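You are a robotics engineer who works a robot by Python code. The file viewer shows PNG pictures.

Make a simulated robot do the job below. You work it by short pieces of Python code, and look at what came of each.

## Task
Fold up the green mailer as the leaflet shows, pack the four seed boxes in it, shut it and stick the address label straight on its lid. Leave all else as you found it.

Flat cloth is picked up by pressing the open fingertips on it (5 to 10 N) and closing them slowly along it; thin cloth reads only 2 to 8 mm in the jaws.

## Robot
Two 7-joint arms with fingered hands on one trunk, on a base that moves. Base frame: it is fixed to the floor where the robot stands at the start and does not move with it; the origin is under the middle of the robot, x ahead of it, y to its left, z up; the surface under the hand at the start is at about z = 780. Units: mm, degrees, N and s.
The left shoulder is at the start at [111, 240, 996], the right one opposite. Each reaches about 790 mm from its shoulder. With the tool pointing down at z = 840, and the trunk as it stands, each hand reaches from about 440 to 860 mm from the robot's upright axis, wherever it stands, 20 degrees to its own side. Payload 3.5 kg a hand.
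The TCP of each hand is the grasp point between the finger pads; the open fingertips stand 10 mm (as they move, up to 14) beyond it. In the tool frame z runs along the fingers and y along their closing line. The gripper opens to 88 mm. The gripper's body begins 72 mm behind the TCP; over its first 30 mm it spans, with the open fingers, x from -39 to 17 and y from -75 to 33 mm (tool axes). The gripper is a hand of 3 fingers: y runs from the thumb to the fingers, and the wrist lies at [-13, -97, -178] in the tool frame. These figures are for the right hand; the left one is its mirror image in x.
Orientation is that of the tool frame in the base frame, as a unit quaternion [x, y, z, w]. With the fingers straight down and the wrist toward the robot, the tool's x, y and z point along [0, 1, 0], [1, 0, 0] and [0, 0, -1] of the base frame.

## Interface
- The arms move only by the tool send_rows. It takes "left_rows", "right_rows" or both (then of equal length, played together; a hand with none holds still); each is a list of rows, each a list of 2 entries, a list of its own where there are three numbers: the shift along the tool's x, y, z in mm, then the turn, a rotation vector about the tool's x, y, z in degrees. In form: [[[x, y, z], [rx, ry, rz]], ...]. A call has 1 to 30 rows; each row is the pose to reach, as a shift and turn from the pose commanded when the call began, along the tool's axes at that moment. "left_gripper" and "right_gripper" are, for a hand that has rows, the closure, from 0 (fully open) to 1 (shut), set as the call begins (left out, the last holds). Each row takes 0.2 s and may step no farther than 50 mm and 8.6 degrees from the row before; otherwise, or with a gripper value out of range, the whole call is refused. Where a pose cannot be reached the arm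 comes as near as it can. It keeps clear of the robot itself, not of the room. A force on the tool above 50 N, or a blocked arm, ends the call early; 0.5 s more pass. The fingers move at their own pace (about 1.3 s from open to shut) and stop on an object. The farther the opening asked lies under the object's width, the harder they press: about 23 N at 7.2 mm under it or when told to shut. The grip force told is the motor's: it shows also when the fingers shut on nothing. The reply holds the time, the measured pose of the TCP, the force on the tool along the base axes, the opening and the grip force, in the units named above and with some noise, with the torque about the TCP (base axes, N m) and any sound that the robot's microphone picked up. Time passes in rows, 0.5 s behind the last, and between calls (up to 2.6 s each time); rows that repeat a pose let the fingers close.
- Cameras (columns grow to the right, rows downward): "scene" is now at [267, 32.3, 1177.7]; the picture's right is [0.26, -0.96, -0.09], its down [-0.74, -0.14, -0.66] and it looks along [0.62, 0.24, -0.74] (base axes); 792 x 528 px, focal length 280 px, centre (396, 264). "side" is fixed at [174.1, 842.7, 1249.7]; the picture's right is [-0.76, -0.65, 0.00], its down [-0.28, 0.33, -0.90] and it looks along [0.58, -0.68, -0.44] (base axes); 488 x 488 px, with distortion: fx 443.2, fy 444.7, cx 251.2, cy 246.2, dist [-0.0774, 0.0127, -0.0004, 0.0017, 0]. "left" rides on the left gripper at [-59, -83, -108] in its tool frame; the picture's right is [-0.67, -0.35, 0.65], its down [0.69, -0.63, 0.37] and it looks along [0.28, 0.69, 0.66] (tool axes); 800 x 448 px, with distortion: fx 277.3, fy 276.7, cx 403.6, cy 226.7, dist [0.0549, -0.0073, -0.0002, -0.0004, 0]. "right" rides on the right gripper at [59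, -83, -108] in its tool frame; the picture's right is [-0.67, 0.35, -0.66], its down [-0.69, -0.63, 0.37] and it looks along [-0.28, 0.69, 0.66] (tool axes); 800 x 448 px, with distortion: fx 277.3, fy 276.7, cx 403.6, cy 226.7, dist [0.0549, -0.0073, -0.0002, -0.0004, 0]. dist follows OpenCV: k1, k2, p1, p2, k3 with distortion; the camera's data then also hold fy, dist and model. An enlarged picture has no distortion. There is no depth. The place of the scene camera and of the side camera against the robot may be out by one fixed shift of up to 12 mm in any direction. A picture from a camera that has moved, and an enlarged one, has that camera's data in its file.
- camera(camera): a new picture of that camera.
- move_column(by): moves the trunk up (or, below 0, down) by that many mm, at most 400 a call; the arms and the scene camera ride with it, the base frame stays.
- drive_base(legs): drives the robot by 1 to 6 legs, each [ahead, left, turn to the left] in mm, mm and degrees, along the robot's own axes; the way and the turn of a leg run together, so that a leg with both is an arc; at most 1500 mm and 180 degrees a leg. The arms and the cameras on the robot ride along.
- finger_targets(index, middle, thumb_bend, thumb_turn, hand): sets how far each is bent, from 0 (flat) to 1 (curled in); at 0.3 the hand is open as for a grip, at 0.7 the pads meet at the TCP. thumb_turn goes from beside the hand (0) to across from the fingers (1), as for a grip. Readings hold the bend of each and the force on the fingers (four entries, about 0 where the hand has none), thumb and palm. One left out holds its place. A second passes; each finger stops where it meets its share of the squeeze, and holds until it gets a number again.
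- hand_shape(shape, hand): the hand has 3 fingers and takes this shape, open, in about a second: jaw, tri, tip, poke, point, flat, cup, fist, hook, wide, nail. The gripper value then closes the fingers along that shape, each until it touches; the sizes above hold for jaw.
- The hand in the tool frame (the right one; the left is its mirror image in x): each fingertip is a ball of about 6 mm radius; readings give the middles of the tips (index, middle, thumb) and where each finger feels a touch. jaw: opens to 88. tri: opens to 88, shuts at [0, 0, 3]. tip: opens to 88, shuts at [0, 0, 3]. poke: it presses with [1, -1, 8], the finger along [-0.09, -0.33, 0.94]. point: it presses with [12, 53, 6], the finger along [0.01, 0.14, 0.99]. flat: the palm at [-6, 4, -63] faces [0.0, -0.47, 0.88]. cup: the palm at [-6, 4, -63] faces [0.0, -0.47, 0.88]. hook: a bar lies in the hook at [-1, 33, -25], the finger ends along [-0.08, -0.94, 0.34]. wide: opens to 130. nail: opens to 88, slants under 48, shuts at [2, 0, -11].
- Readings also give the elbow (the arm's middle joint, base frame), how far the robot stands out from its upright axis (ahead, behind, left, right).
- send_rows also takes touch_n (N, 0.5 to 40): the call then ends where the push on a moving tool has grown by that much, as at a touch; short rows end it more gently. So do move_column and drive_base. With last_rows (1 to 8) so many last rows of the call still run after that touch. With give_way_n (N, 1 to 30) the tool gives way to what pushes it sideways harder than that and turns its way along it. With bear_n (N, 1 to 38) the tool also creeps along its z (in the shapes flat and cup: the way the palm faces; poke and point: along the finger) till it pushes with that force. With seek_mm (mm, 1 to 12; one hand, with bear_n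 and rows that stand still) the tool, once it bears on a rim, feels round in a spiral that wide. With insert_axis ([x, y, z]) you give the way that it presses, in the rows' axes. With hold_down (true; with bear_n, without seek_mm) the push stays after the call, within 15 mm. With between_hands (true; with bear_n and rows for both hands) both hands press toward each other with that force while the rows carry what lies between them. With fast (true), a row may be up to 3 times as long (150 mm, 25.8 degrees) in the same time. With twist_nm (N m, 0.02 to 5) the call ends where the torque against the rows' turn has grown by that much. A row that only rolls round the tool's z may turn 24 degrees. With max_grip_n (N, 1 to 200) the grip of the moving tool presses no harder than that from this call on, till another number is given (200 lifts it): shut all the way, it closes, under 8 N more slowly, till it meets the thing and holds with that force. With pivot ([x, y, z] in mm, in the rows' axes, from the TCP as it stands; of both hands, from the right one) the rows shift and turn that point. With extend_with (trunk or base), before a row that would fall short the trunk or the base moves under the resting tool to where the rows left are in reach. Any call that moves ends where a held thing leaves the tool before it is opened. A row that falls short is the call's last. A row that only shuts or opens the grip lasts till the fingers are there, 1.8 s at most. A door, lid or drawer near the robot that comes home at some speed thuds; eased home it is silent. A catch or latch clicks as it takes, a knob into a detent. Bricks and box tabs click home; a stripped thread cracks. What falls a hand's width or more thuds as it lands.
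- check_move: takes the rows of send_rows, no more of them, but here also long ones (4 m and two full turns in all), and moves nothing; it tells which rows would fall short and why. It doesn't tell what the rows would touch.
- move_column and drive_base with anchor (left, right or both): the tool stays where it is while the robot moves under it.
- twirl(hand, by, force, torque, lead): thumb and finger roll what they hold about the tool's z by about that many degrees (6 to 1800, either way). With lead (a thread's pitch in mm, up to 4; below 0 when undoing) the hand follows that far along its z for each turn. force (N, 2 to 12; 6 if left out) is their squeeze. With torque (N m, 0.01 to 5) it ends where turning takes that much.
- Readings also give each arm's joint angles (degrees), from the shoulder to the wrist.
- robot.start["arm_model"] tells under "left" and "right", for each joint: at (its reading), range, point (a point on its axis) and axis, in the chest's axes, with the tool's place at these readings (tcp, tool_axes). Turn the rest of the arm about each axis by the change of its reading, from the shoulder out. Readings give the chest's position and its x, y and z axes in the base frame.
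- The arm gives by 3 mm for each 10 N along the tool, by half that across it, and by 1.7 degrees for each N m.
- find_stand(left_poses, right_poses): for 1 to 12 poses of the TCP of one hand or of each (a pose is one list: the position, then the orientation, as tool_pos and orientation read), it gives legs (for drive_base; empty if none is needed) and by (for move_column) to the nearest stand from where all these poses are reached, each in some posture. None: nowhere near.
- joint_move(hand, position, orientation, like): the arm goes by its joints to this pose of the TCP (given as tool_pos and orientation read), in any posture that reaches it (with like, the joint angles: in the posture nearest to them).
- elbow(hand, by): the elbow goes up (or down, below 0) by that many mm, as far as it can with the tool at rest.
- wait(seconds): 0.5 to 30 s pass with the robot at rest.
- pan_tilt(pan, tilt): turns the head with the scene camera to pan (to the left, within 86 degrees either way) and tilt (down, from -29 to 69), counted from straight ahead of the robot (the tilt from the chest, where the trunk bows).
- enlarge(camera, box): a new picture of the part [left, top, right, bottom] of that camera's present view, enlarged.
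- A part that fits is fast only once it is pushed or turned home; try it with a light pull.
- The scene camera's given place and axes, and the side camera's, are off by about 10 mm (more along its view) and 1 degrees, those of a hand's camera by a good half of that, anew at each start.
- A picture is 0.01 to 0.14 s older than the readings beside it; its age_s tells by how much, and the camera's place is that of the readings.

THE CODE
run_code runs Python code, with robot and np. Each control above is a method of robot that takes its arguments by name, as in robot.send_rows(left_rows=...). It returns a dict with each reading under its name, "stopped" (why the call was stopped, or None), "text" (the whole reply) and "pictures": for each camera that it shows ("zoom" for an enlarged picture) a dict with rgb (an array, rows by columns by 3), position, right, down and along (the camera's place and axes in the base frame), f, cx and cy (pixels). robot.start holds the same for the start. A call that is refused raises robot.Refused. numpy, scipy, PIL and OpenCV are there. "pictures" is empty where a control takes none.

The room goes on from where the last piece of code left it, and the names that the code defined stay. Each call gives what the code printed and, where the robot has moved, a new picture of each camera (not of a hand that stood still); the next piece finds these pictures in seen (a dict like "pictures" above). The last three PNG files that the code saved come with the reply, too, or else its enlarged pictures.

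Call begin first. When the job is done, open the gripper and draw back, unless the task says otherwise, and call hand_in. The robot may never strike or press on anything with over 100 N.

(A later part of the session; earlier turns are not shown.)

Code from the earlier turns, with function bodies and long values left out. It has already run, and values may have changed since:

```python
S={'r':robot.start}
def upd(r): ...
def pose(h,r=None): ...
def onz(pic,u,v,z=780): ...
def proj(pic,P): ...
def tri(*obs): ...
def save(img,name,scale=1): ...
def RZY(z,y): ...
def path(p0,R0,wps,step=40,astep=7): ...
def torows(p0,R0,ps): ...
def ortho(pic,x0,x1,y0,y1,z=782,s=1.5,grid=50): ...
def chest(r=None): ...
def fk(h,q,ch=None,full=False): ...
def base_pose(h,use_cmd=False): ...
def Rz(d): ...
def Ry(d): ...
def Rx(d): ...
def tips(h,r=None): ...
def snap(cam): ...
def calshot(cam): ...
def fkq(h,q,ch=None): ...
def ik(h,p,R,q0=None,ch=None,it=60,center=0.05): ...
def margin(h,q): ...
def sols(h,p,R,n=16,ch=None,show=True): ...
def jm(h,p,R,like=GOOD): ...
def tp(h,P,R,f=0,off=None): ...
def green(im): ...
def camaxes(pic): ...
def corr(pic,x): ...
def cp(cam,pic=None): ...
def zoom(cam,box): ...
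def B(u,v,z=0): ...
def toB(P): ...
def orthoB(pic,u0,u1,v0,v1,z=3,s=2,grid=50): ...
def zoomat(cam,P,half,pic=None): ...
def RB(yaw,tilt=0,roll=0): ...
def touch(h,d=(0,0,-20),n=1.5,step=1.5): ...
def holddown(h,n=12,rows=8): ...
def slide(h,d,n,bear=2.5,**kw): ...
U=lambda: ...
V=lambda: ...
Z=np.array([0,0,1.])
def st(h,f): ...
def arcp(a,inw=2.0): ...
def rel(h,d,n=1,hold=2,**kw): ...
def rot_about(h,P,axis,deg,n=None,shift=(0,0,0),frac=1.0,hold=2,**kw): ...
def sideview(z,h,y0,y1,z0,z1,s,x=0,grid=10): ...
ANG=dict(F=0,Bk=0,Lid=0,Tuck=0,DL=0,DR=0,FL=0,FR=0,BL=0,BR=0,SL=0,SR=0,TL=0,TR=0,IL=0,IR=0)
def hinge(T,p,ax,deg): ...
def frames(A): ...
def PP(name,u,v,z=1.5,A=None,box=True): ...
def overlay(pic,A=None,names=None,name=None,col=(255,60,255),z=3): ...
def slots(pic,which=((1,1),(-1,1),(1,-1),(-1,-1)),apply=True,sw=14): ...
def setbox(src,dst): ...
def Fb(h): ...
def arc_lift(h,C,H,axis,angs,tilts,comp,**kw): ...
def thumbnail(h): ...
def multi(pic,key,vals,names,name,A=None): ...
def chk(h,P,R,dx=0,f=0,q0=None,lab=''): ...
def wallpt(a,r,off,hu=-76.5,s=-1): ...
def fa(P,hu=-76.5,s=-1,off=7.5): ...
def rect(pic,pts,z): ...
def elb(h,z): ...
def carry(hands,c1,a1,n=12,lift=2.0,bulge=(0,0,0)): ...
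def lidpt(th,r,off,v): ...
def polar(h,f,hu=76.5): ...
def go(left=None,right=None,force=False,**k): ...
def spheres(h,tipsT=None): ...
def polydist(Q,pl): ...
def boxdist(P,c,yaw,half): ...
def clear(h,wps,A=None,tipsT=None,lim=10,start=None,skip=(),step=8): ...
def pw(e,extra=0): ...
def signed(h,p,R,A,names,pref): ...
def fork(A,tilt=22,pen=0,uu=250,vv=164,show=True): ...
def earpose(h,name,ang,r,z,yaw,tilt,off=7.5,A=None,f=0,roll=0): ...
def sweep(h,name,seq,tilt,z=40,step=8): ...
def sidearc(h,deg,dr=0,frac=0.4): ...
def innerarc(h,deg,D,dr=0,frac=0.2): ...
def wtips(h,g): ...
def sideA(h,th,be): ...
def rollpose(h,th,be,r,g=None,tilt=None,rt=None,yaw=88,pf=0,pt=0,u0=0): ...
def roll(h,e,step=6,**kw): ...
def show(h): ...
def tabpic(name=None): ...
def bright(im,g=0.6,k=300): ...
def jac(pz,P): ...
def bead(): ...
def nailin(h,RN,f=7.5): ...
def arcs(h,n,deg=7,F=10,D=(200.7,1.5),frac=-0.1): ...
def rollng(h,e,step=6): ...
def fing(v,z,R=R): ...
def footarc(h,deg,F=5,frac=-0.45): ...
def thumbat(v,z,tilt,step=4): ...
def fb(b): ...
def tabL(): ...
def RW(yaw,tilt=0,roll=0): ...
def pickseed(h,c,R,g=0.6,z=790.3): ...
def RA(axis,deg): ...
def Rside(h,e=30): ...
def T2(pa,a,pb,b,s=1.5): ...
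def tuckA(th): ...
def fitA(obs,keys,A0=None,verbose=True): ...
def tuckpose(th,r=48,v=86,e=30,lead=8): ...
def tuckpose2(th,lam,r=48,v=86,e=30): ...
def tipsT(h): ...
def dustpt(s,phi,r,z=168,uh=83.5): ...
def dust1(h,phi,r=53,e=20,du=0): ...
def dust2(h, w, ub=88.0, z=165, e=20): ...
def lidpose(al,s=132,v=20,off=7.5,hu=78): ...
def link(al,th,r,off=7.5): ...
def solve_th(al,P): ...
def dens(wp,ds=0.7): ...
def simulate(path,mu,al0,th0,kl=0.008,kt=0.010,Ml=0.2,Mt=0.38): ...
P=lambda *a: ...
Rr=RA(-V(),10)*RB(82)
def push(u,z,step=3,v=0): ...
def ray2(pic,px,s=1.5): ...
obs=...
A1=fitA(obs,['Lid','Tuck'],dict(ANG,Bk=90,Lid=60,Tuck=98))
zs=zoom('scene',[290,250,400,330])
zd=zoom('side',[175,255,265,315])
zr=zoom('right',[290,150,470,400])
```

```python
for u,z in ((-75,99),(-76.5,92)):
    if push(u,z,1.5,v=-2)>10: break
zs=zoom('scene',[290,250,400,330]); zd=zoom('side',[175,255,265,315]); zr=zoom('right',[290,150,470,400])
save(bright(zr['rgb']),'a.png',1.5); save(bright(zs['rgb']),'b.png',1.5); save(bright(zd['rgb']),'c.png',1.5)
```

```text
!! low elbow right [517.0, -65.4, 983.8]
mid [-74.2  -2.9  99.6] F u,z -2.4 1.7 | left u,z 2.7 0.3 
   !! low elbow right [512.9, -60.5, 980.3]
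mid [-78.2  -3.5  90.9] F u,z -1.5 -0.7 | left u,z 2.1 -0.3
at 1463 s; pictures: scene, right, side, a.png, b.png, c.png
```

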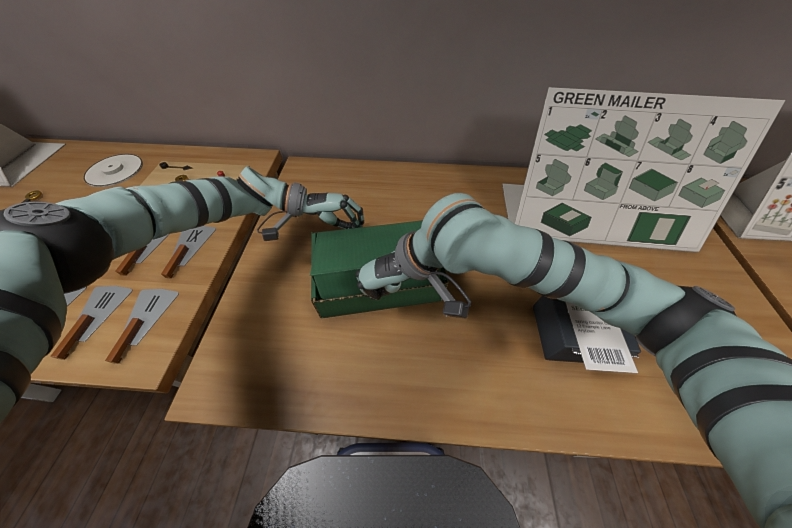

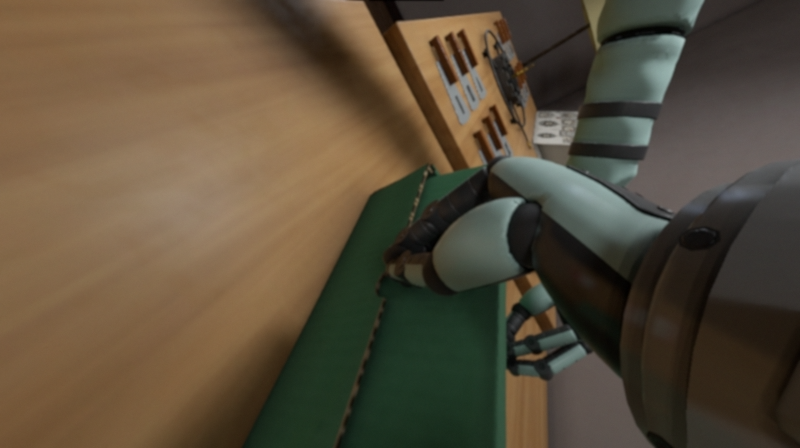

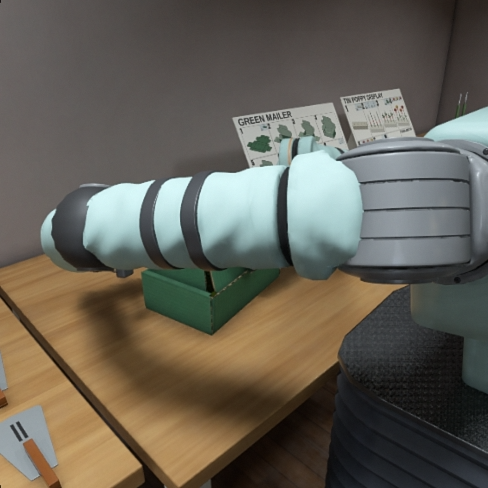

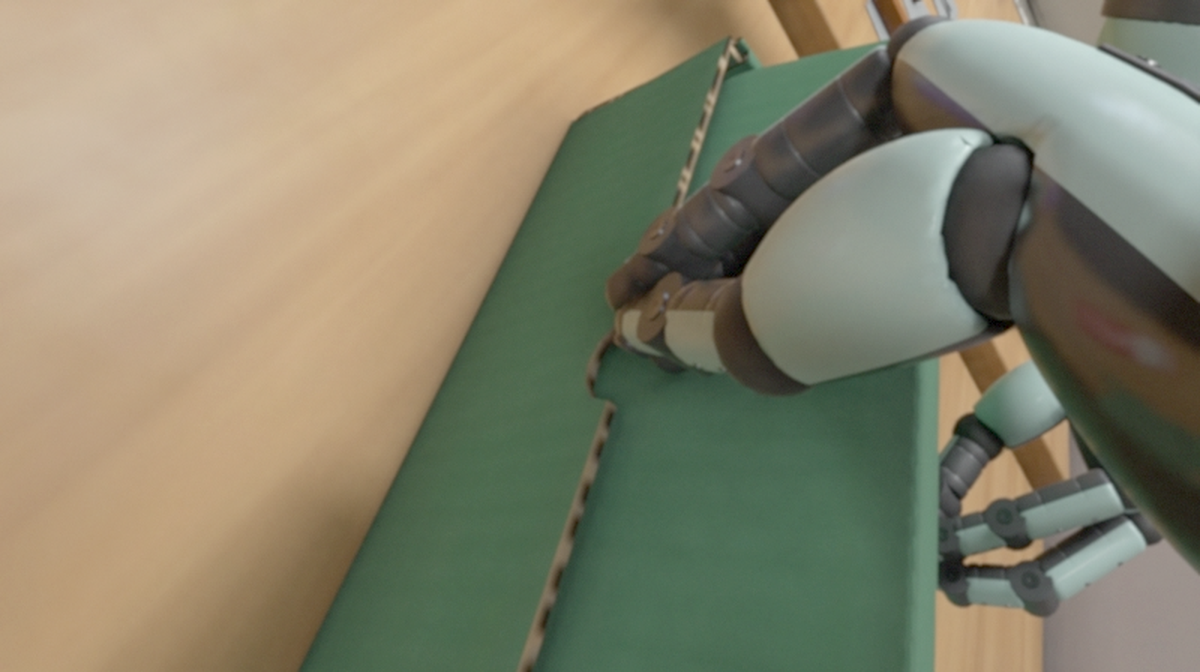

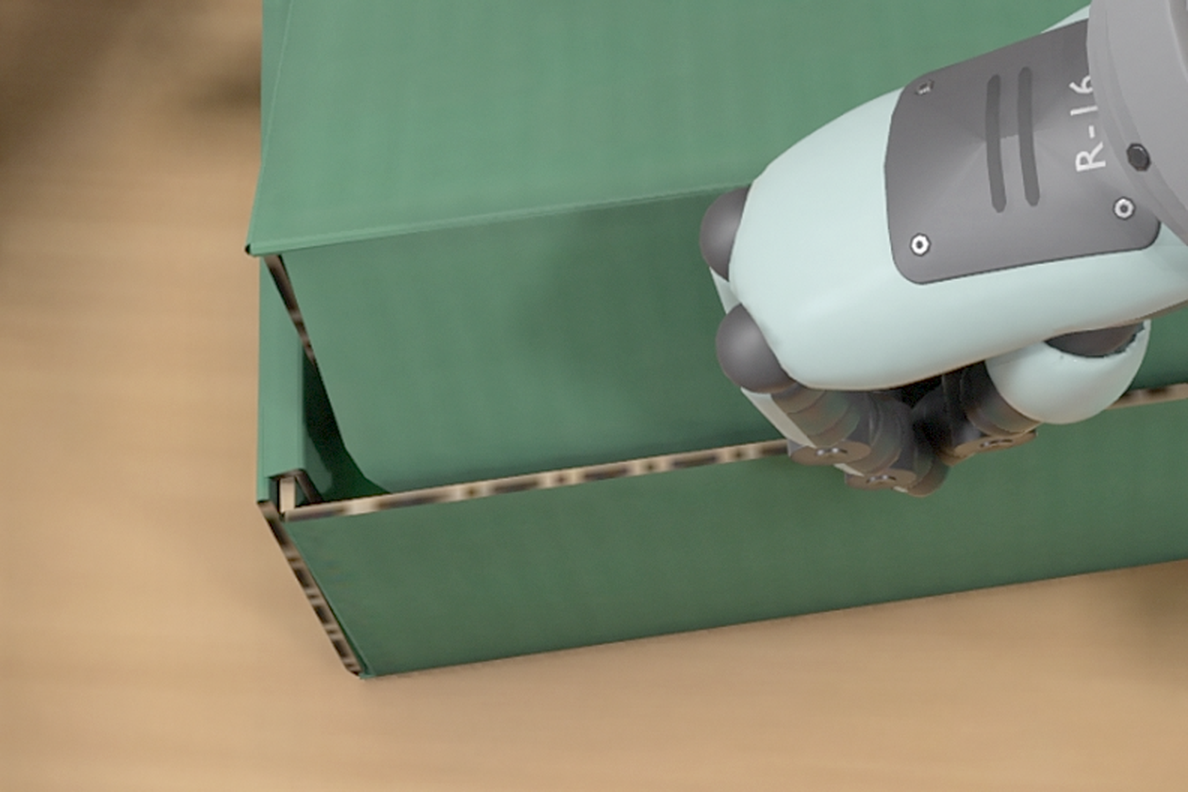

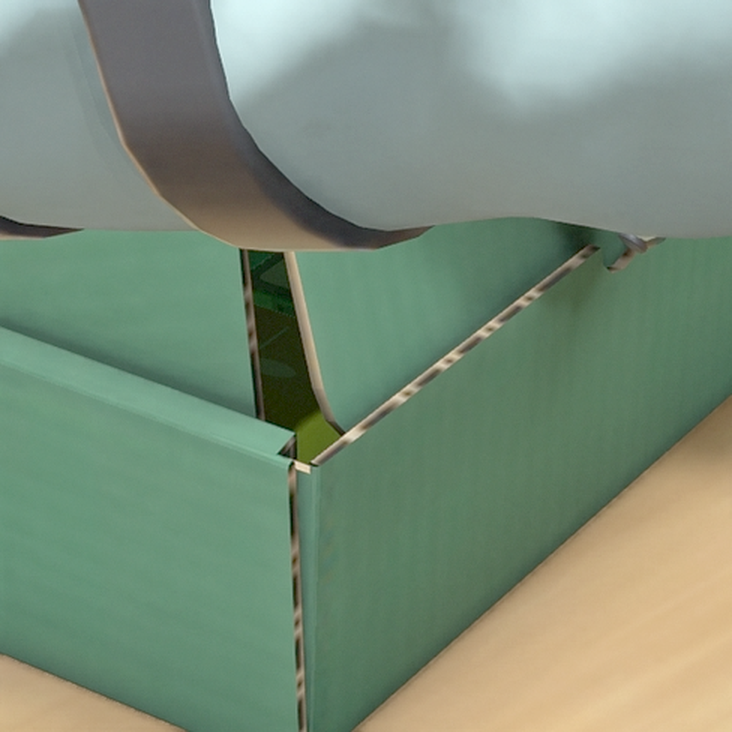

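```python
push(-77.5,87,1.5,v=-2)
push(-86,88,2,v=-2); push(-100,95,5,v=-2)
go(right=[tp('right',B(-100,-2,165),Rr,1)+(15,)],hold=1,quiet=True)
elb('right',1080)
zs=zoom('scene',[270,170,480,330]); zd=zoom('side',[175,255,265,315])
save(bright(zs['rgb']),'b.png',1.5); save(bright(zd['rgb']),'c.png',1.5)
```

```text
!! low elbow right [511.3, -62.7, 978.4]
mid [-75.8  -0.4  88.1] F u,z -1.6 2.4 | left u,z 2.0 -0.1 
   !! low elbow right [506.7, -65.1, 975.9]
mid [-86.9  -0.   86.6] F u,z 0.5 0.0 | left u,z 0.7 -0.5 
   !! low elbow right [507.3, -71.7, 979.5]
mid [-99.4  -2.2  96. ] F u,z 0.5 -0.2 | left u,z 1.0 0.2 
elbow right [539.2, -84.8, 1073.9] [76.1, 47.4, -57.7, 124.0, 95.2, -72.3, 16.9]
at 1469 s; pictures: scene, right, side, b.png, c.png
```

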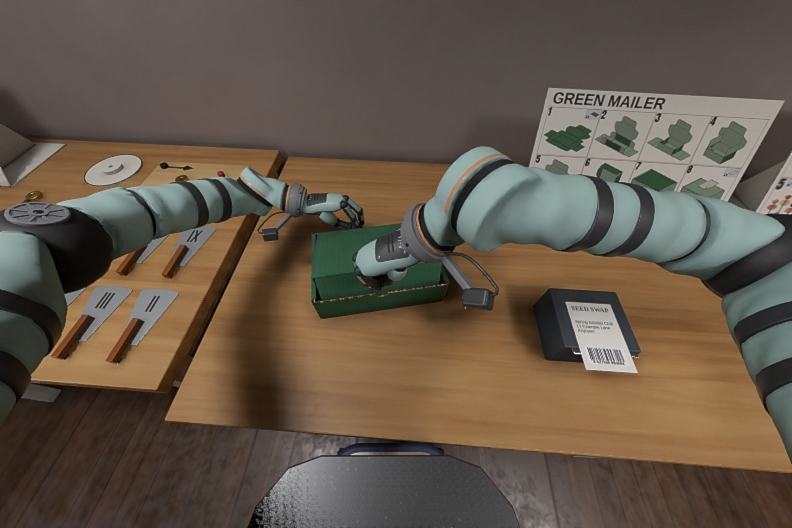

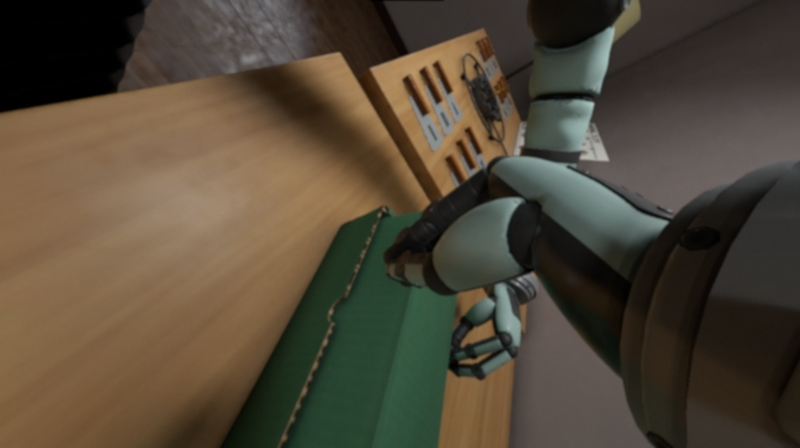

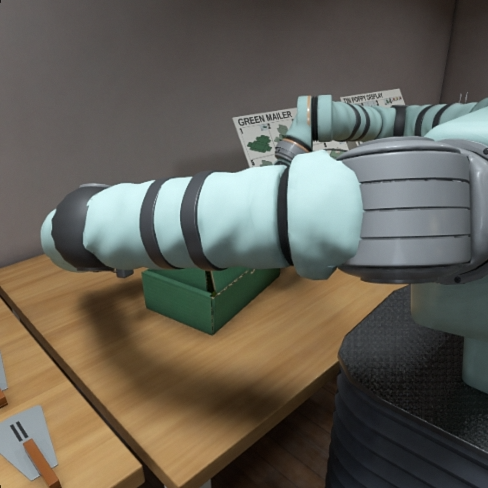

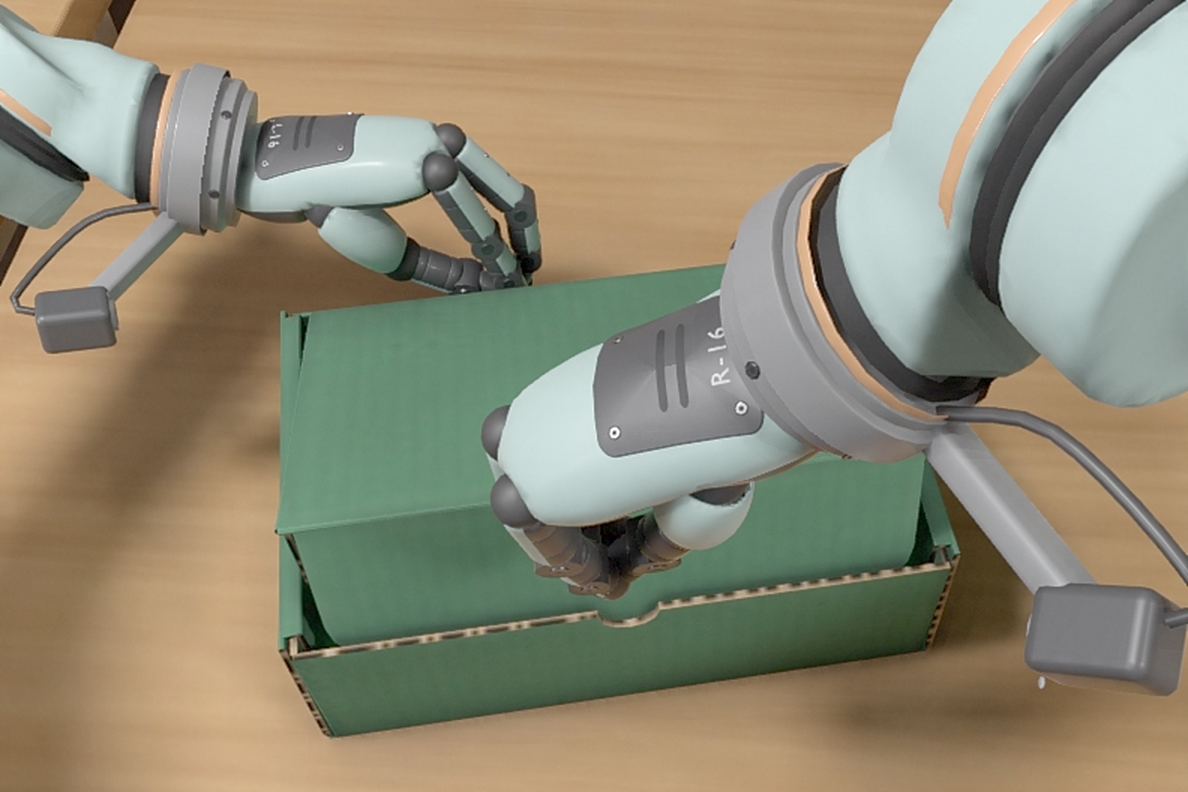

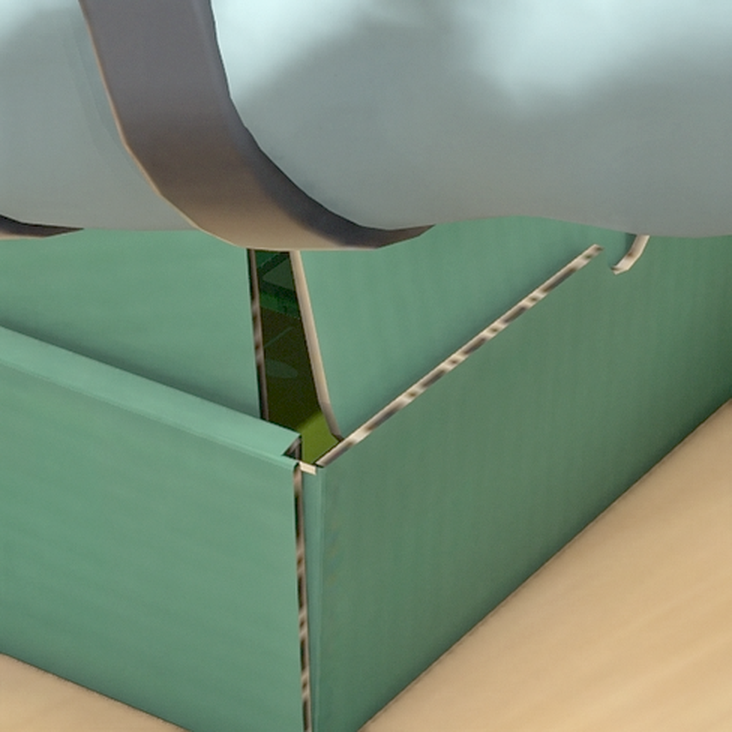

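```python
Rr=RB(82)
go(right=[lidpose(58,130,-2)+(15,)],hold=1,quiet=True)
for als in ((64,69,74),(78,82),(85,87.5)):
    go(right=[lidpose(a,130,-2) for a in als],hold=3,step=4,quiet=True,touch_n=8)
    show('right'); print('left',S['r']['left_wrist_force'],S['r']['right_elbow'],S['r']['stopped'])
    if S['r']['stopped']: break
zs=zoom('scene',[270,170,480,330]); zd=zoom('side',[135,250,285,345])
save(bright(zs['rgb']),'b.png',1.5); save(bright(zd['rgb']),'c.png',1.5)
```

```text
idx [-44.3  -2.3 121. ] thumb [-37.8  -6.7 123.7] F [-0.1 -0.8  1. ] ff [0.0, 0.1, 0.0, 0.1, 0.0, 0.0] gap 0.0 g 11.4 []
left [-0.1, 0.7, 0.5] [549.0, -51.6, 1053.6] None
idx [-50.2  -1.8 103.4] thumb [-43.6  -6.2 106.1] F [-0.4  0.9  1.2] ff [0.0, 0.0, 0.0, 0.0, 0.0, 0.0] gap 0.0 g 11.8 []
left [0.4, -0.4, 0.4] [546.9, -48.5, 1042.3] None
idx [-51.8  -2.1  91.6] thumb [-45.3  -6.5  94.3] F [ 0.  -0.4  0.9] ff [0.0, 0.1, 0.0, 0.1, 0.0, 0.0] gap 0.0 g 12.7 []
left [-0.1, -0.1, 0.3] [543.6, -51.2, 1034.3] None
at 1478 s; pictures: scene, right, side, b.png, c.png
```

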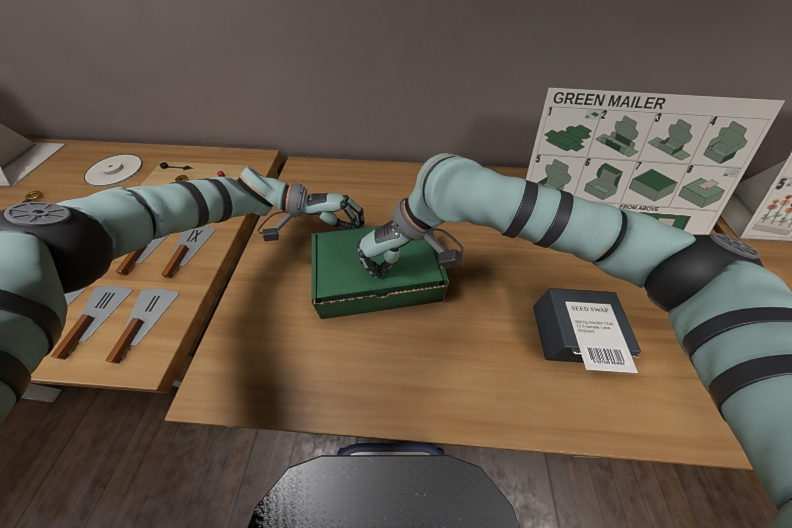

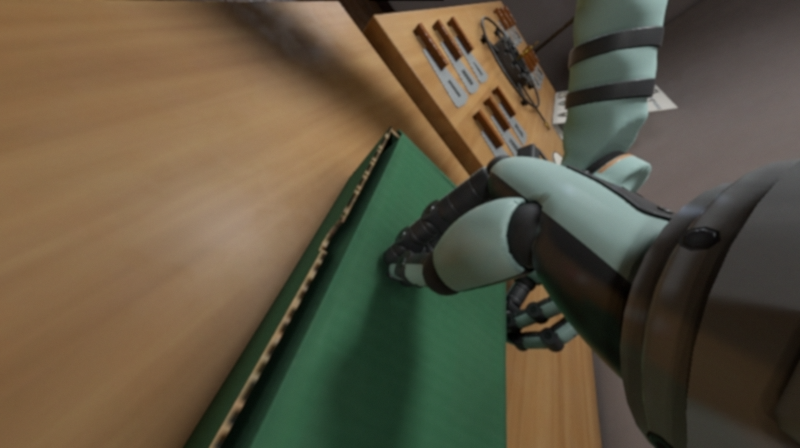

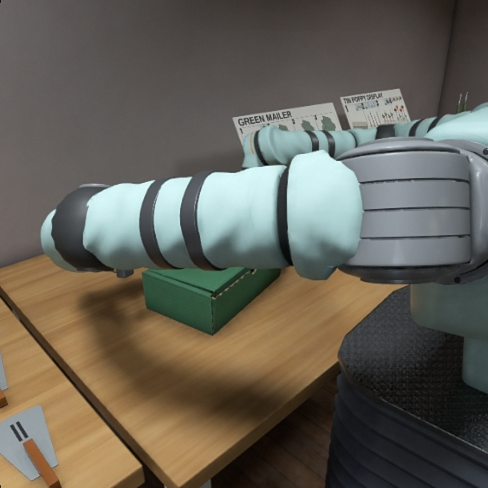

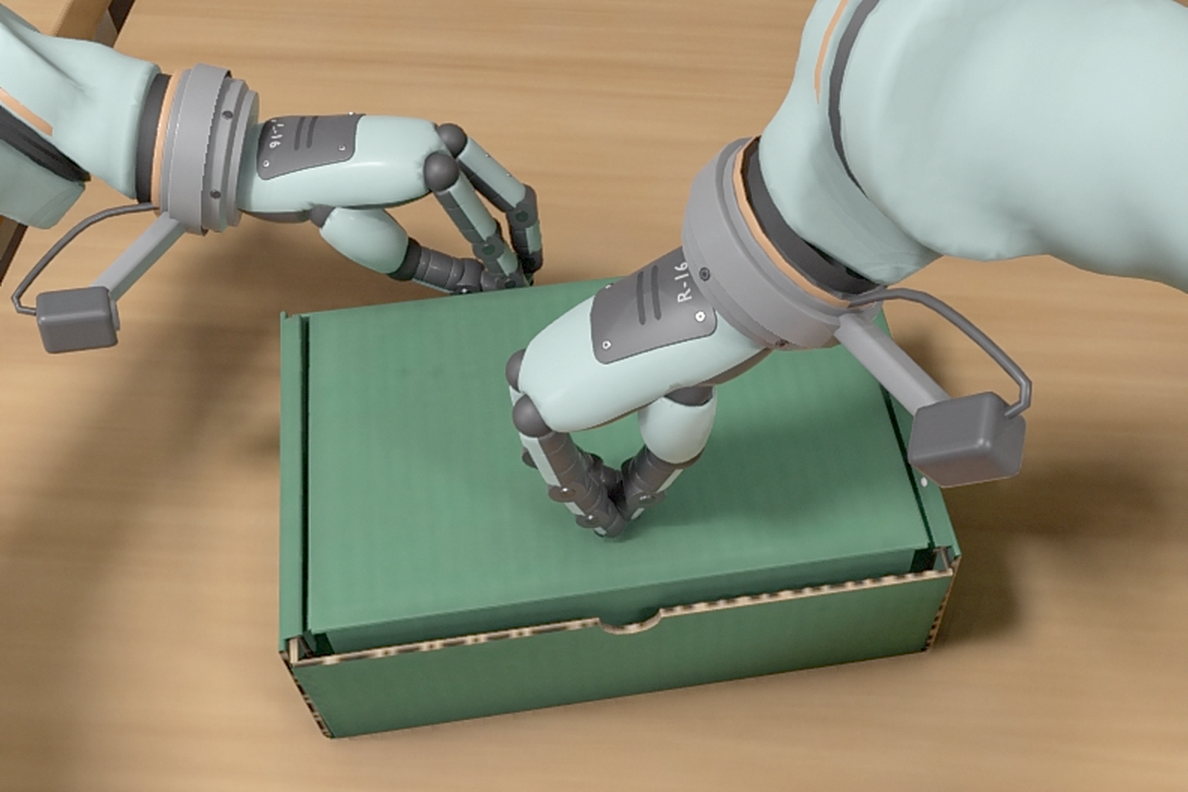

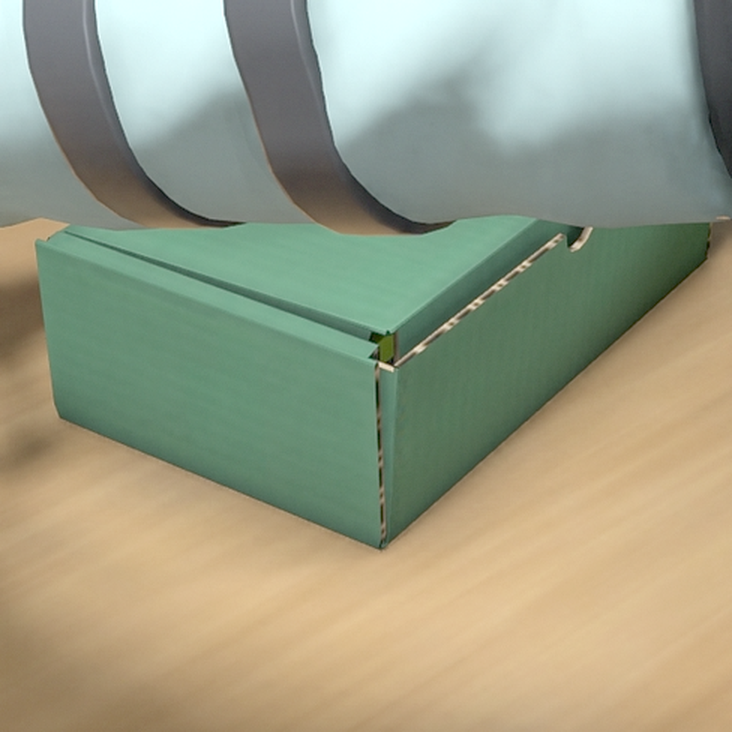

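```python
touch('right',(0,0,-13),5,step=1.0); show('right'); print(toB(tips('right')[1]), S['r']['text'][-300:])
zs=zoom('scene',[270,170,480,330]); zd=zoom('side',[135,250,285,345])
save(bright(zs['rgb']),'b.png',1.5); save(bright(zd['rgb']),'c.png',1.5)
```

```text
t 1480.5 stopped: stopped in row 12 (right hand): the force on the tool changed by as much as was asked; the commanded pose now lies on the row's line, as far along as the tool got
  right p [660.3, 303.6, 866.1] z [-0.0, 0.0, -1.0] y [-0.0, 1.0, 0.0] F [0.2, 1.2, 2.4] gap 0.0 g 11.6 ff [0.1, 0.0, 0.1, 0.0, 0.0, 0.0]
    right off target [ 0.2 -0.7  4.9] 0.0 deg; joints [71.6, 38.7, -60.1, 98.6, 105.5, -70.9, -4.6]
idx [-51.7  -2.8  83.5] thumb [-45.1  -7.2  86.2] F [0.4 1.2 2.4] ff [0.1, 0.0, 0.1, 0.0, 0.0, 0.0] gap 0.0 g 11.6 []
[-37.4  -6.1  84.8] 295.3, 1123.2]
chest axes: [[0.9847, -0.0123, -0.1741], [0.0124, 0.9999, -0.0005], [0.1741, -0.0017, 0.9847]]
head pan, tilt: [0.0, 44.9]
stopped in row 12 (right hand): the force on the tool changed by as much as was asked; the commanded pose now lies on the row's line, as far along as the tool got
at 1480 s; pictures: scene, right, side, b.png, c.png
```

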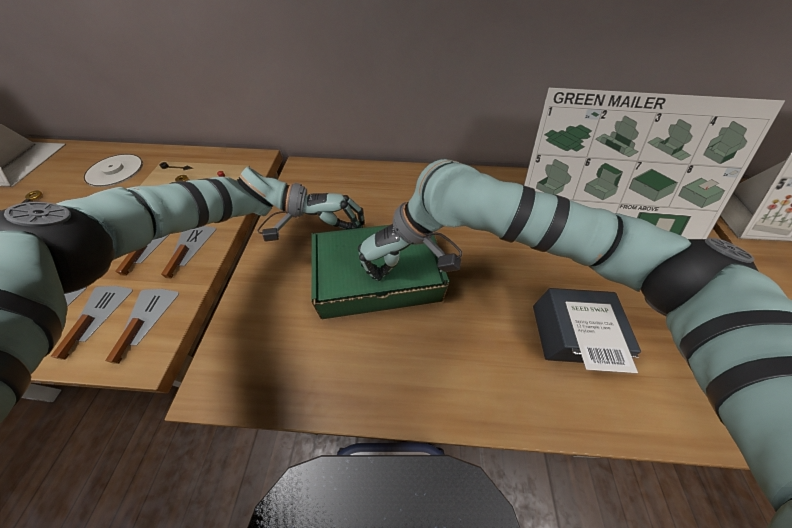

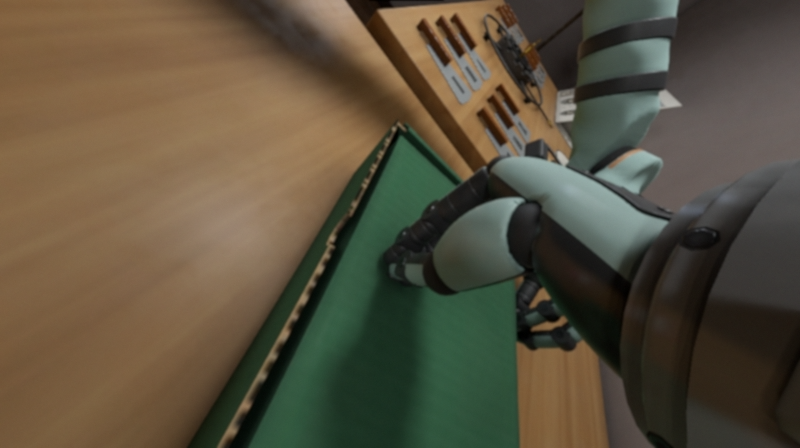

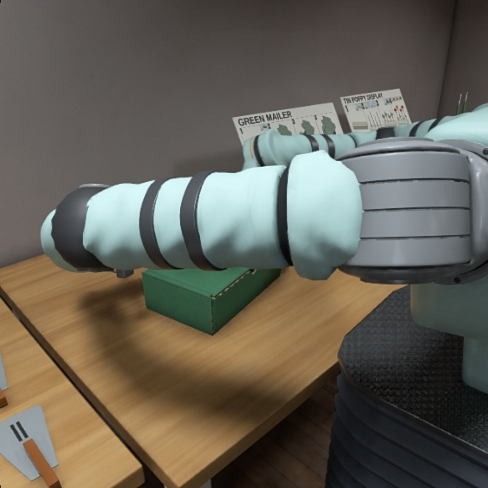

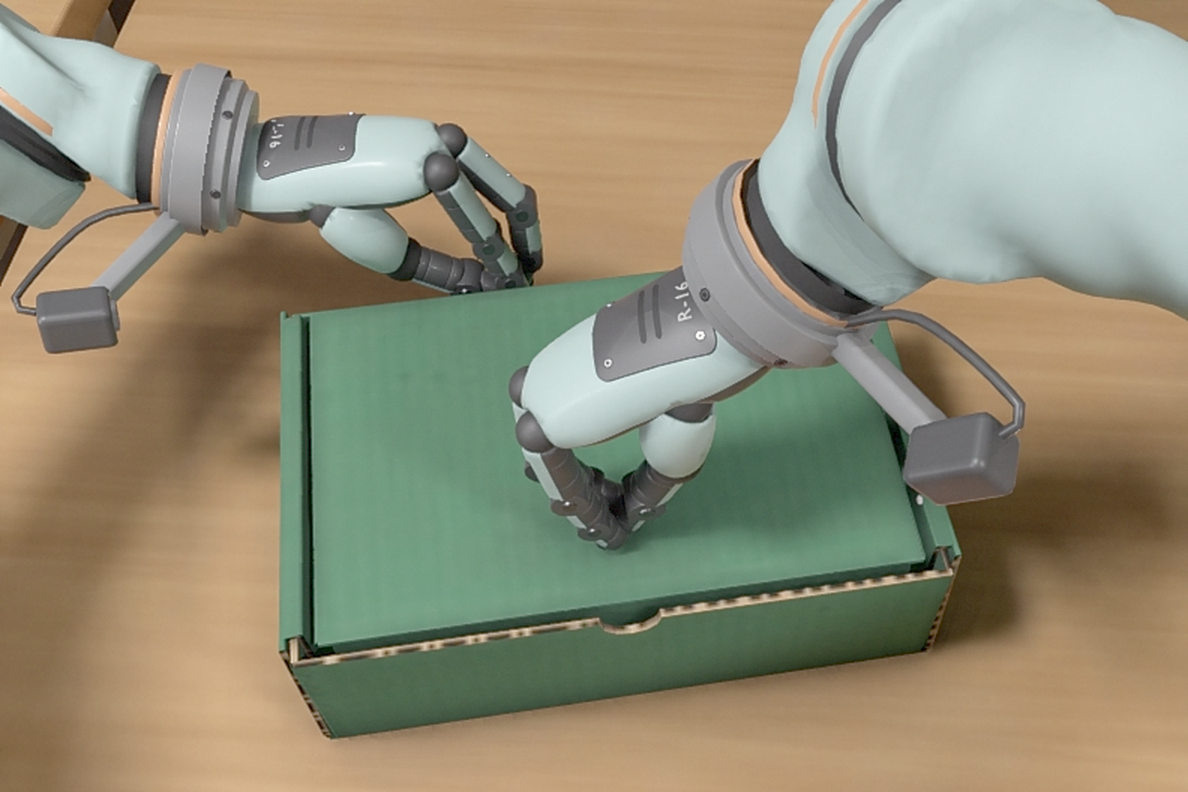

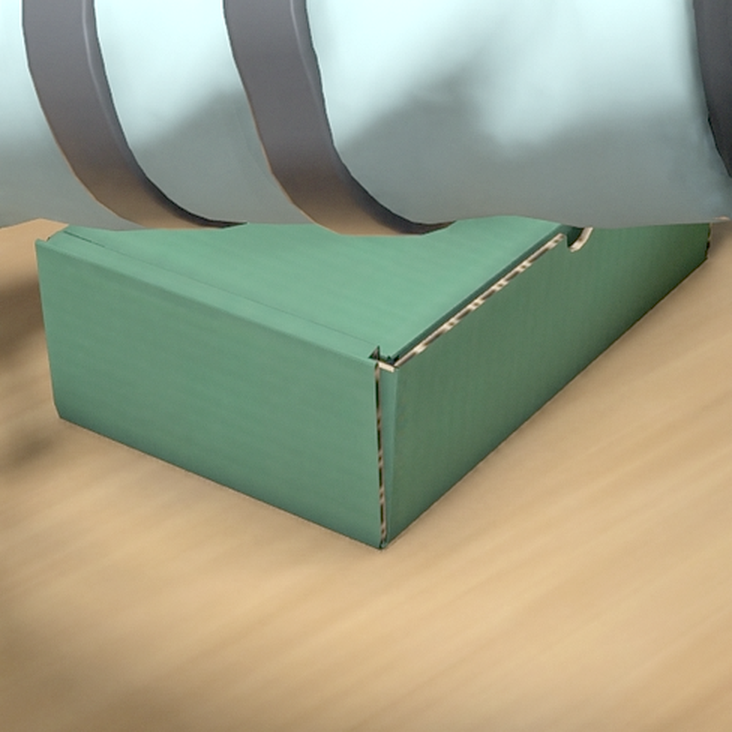

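```python
p,R=pose('right')
go(right=[(p+6*Z,R,1.5),(p+30*Z,R,6),(B(-110,-150,170),RB(80),25)],hold=2,quiet=True)
r=robot.wait(seconds=5); upd(r)
zs=zoom('scene',[280,200,470,330]); zd=zoom('side',[135,240,285,345])
save(bright(zs['rgb']),'b.png',1.5); save(bright(zd['rgb']),'c.png',1.5)
```

```text
at 1489 s; pictures: scene, right, side, b.png, c.png
```

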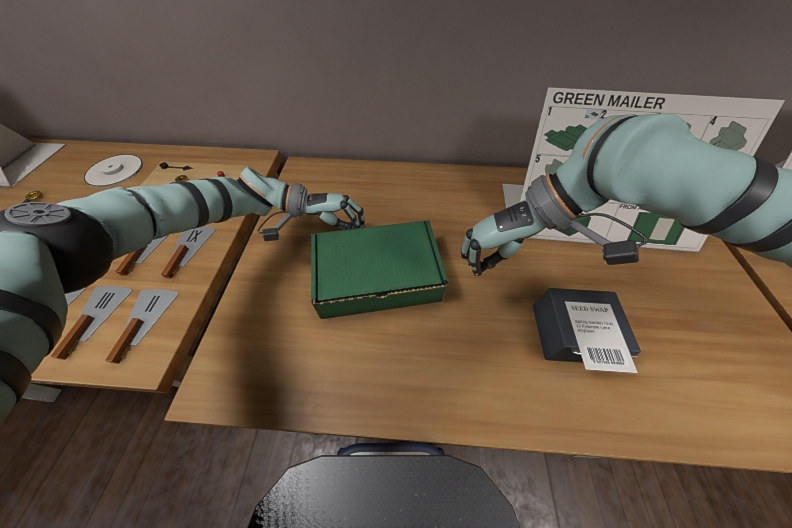

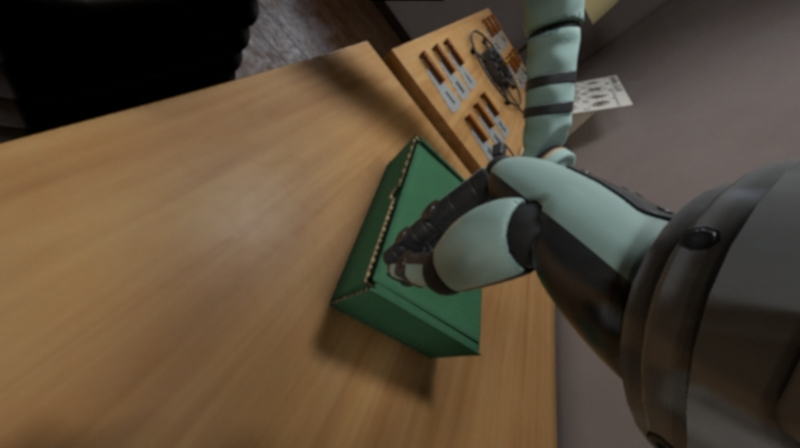

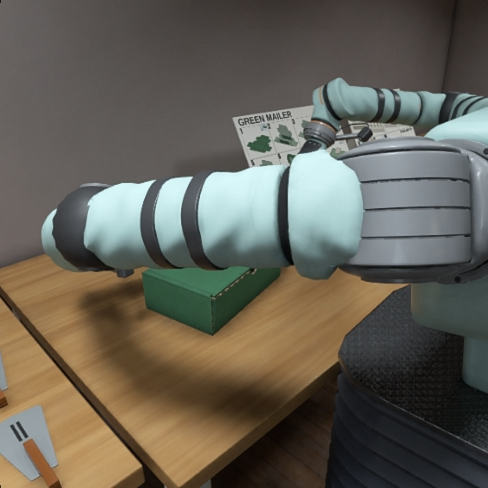

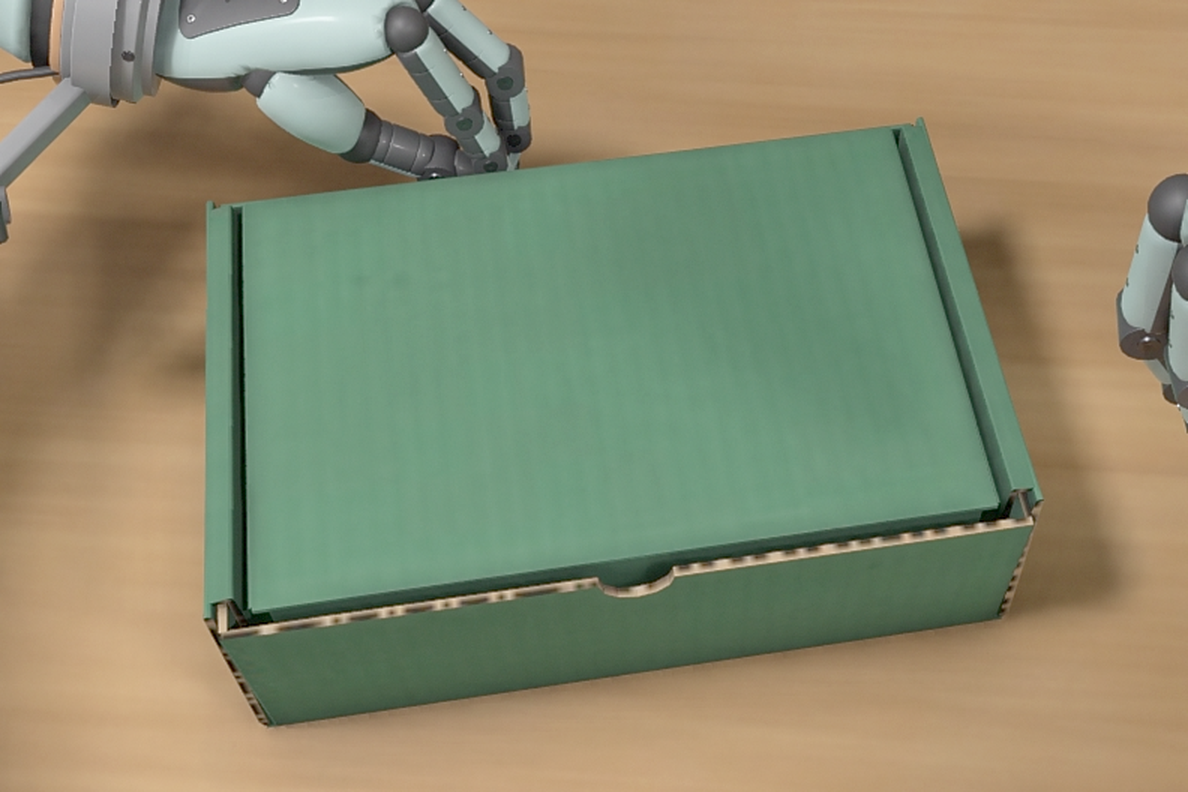

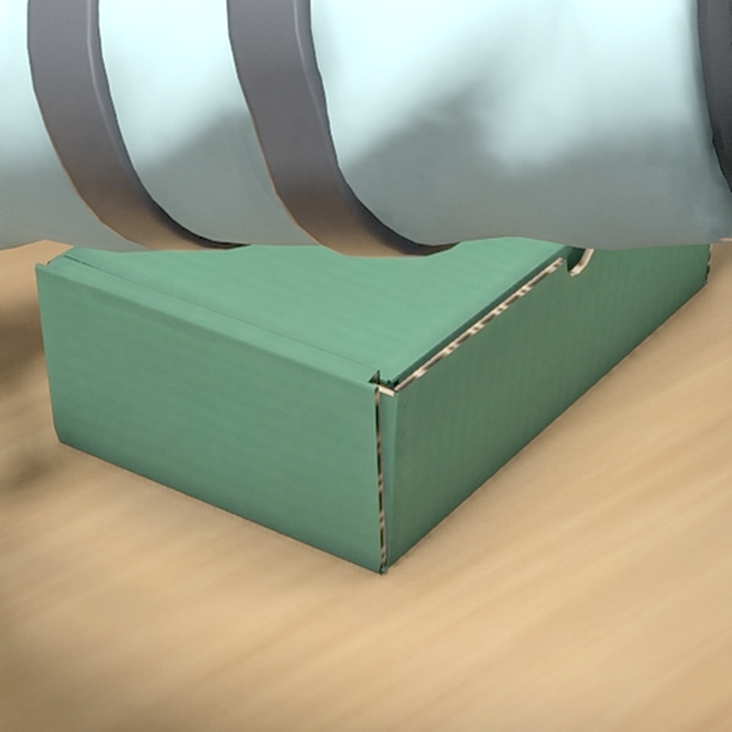

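```python
a=toB(onz(zs,272/1.5,725/1.5,779)); b=toB(onz(zs,1001/1.5,618/1.5,779)); print('base',a,b)
print('top',toB(onz(zs,222/1.5,638/1.5,779+77.5)),toB(onz(zs,1032/1.5,525/1.5,779+77.5)))
Rr=RA(-V(),16)*RB(82)
go(right=[tp('right',B(-115,10,120),Rr,1)+(25,),tp('right',B(-100,24,64),Rr,1)+(12,)],hold=2,quiet=True)
print(S['r']['right_elbow'])
go(right=[tp('right',B(-78,24,64),Rr,1)+(1.2,)],hold=0,touch_n=5,quiet=True); print(S['r']['stopped'])
show('right'); show('left'); print(toB(tips('right')[1]))
zd=zoom('side',[135,240,285,345]); save(bright(zd['rgb']),'c.png',1.5)
```

```text
base [-77.1 116.1   0. ] [ -74.3 -124.     0. ]
top [-84.9 114.   77.5] [ -82.6 -119.9   77.5]
[518.7, -60.5, 989.3]
stopped in row 19 (right hand): the force on the tool changed by as much as was asked; the commanded pose now lies on the row's line, as far along as the tool got
idx [-95.   29.1  58.9] thumb [-89.5  24.7  63.3] F [-1.8  1.1  0.3] ff [0.1, 2.4, 0.1, 0.1, 0.1, 0.0] gap 0.0 g 11.9 []
idx [83.6 22.  68.5] thumb [87.1 27.6 65.5] F [ 2.3 -0.9 -0.7] ff [0.5, 0.0, 0.0, 0.1, 0.0, 0.0] gap 0.1 g 14.6 []
[-81.7  25.8  64.1]
at 1496 s; pictures: scene, right, side, c.png
```

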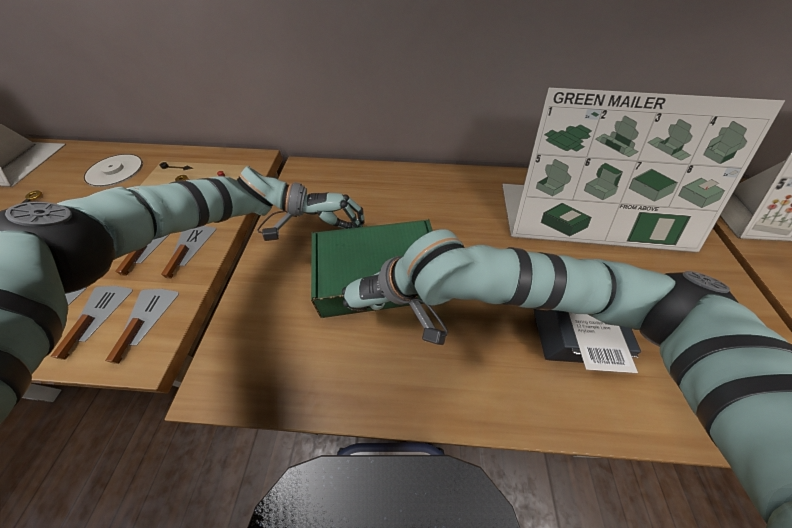

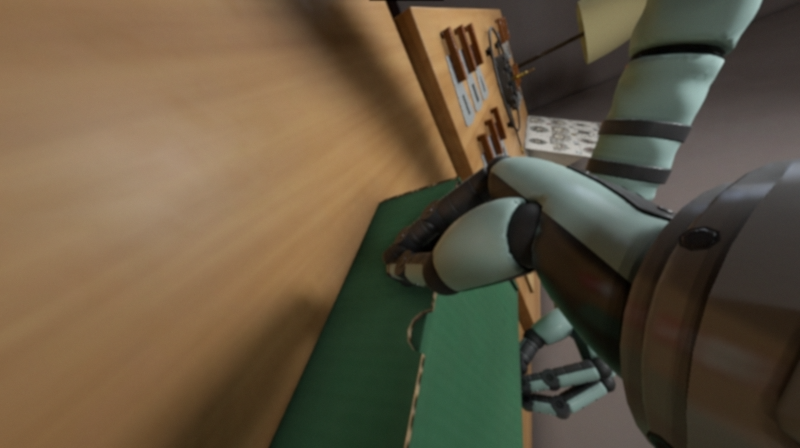

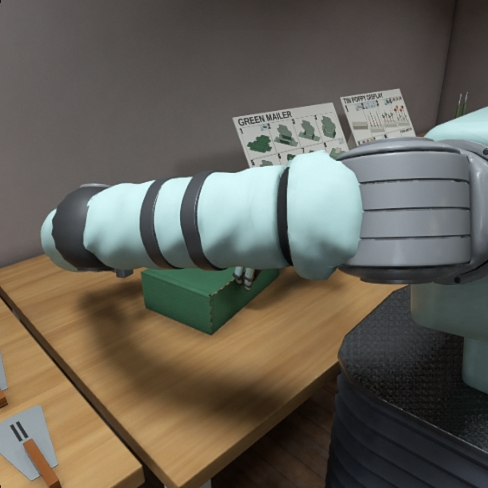

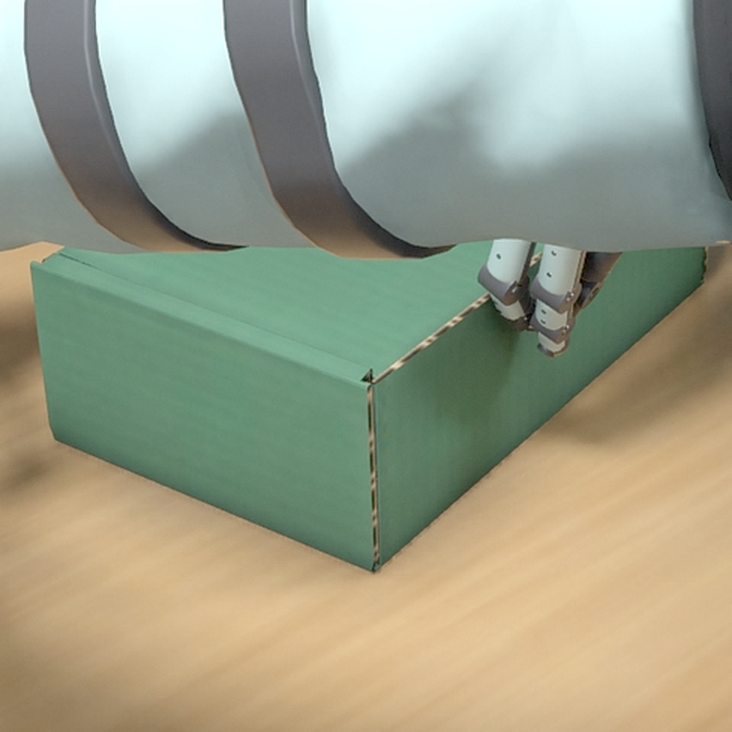

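```python
rel('right',(1,0,0),n=1,hold=2,quiet=True)
r=robot.wait(seconds=8); upd(r); print(r['right_wrist_force'],r['left_wrist_force'])
go(right=[tp('right',B(-90,24,64),Rr,1)+(1.5,),tp('right',B(-110,10,80),Rr,1)+(10,),(B(-110,-150,170),RB(80),25)],hold=2,quiet=True)
p,R=pose('left')
go(left=[(p+12*U(),R,3),(p+25*U()+50*Z,R,12)],hold=2,quiet=True)
zs=zoom('scene',[280,200,470,330]); zd=zoom('side',[135,240,285,345])
save(bright(zs['rgb']),'b.png',1.5); save(bright(zd['rgb']),'c.png',1.5)
```

```text
[-2.4, -0.1, -1.3] [3.2, 0.8, 0.1]
at 1511 s; pictures: scene, right, left, side, b.png, c.png
```

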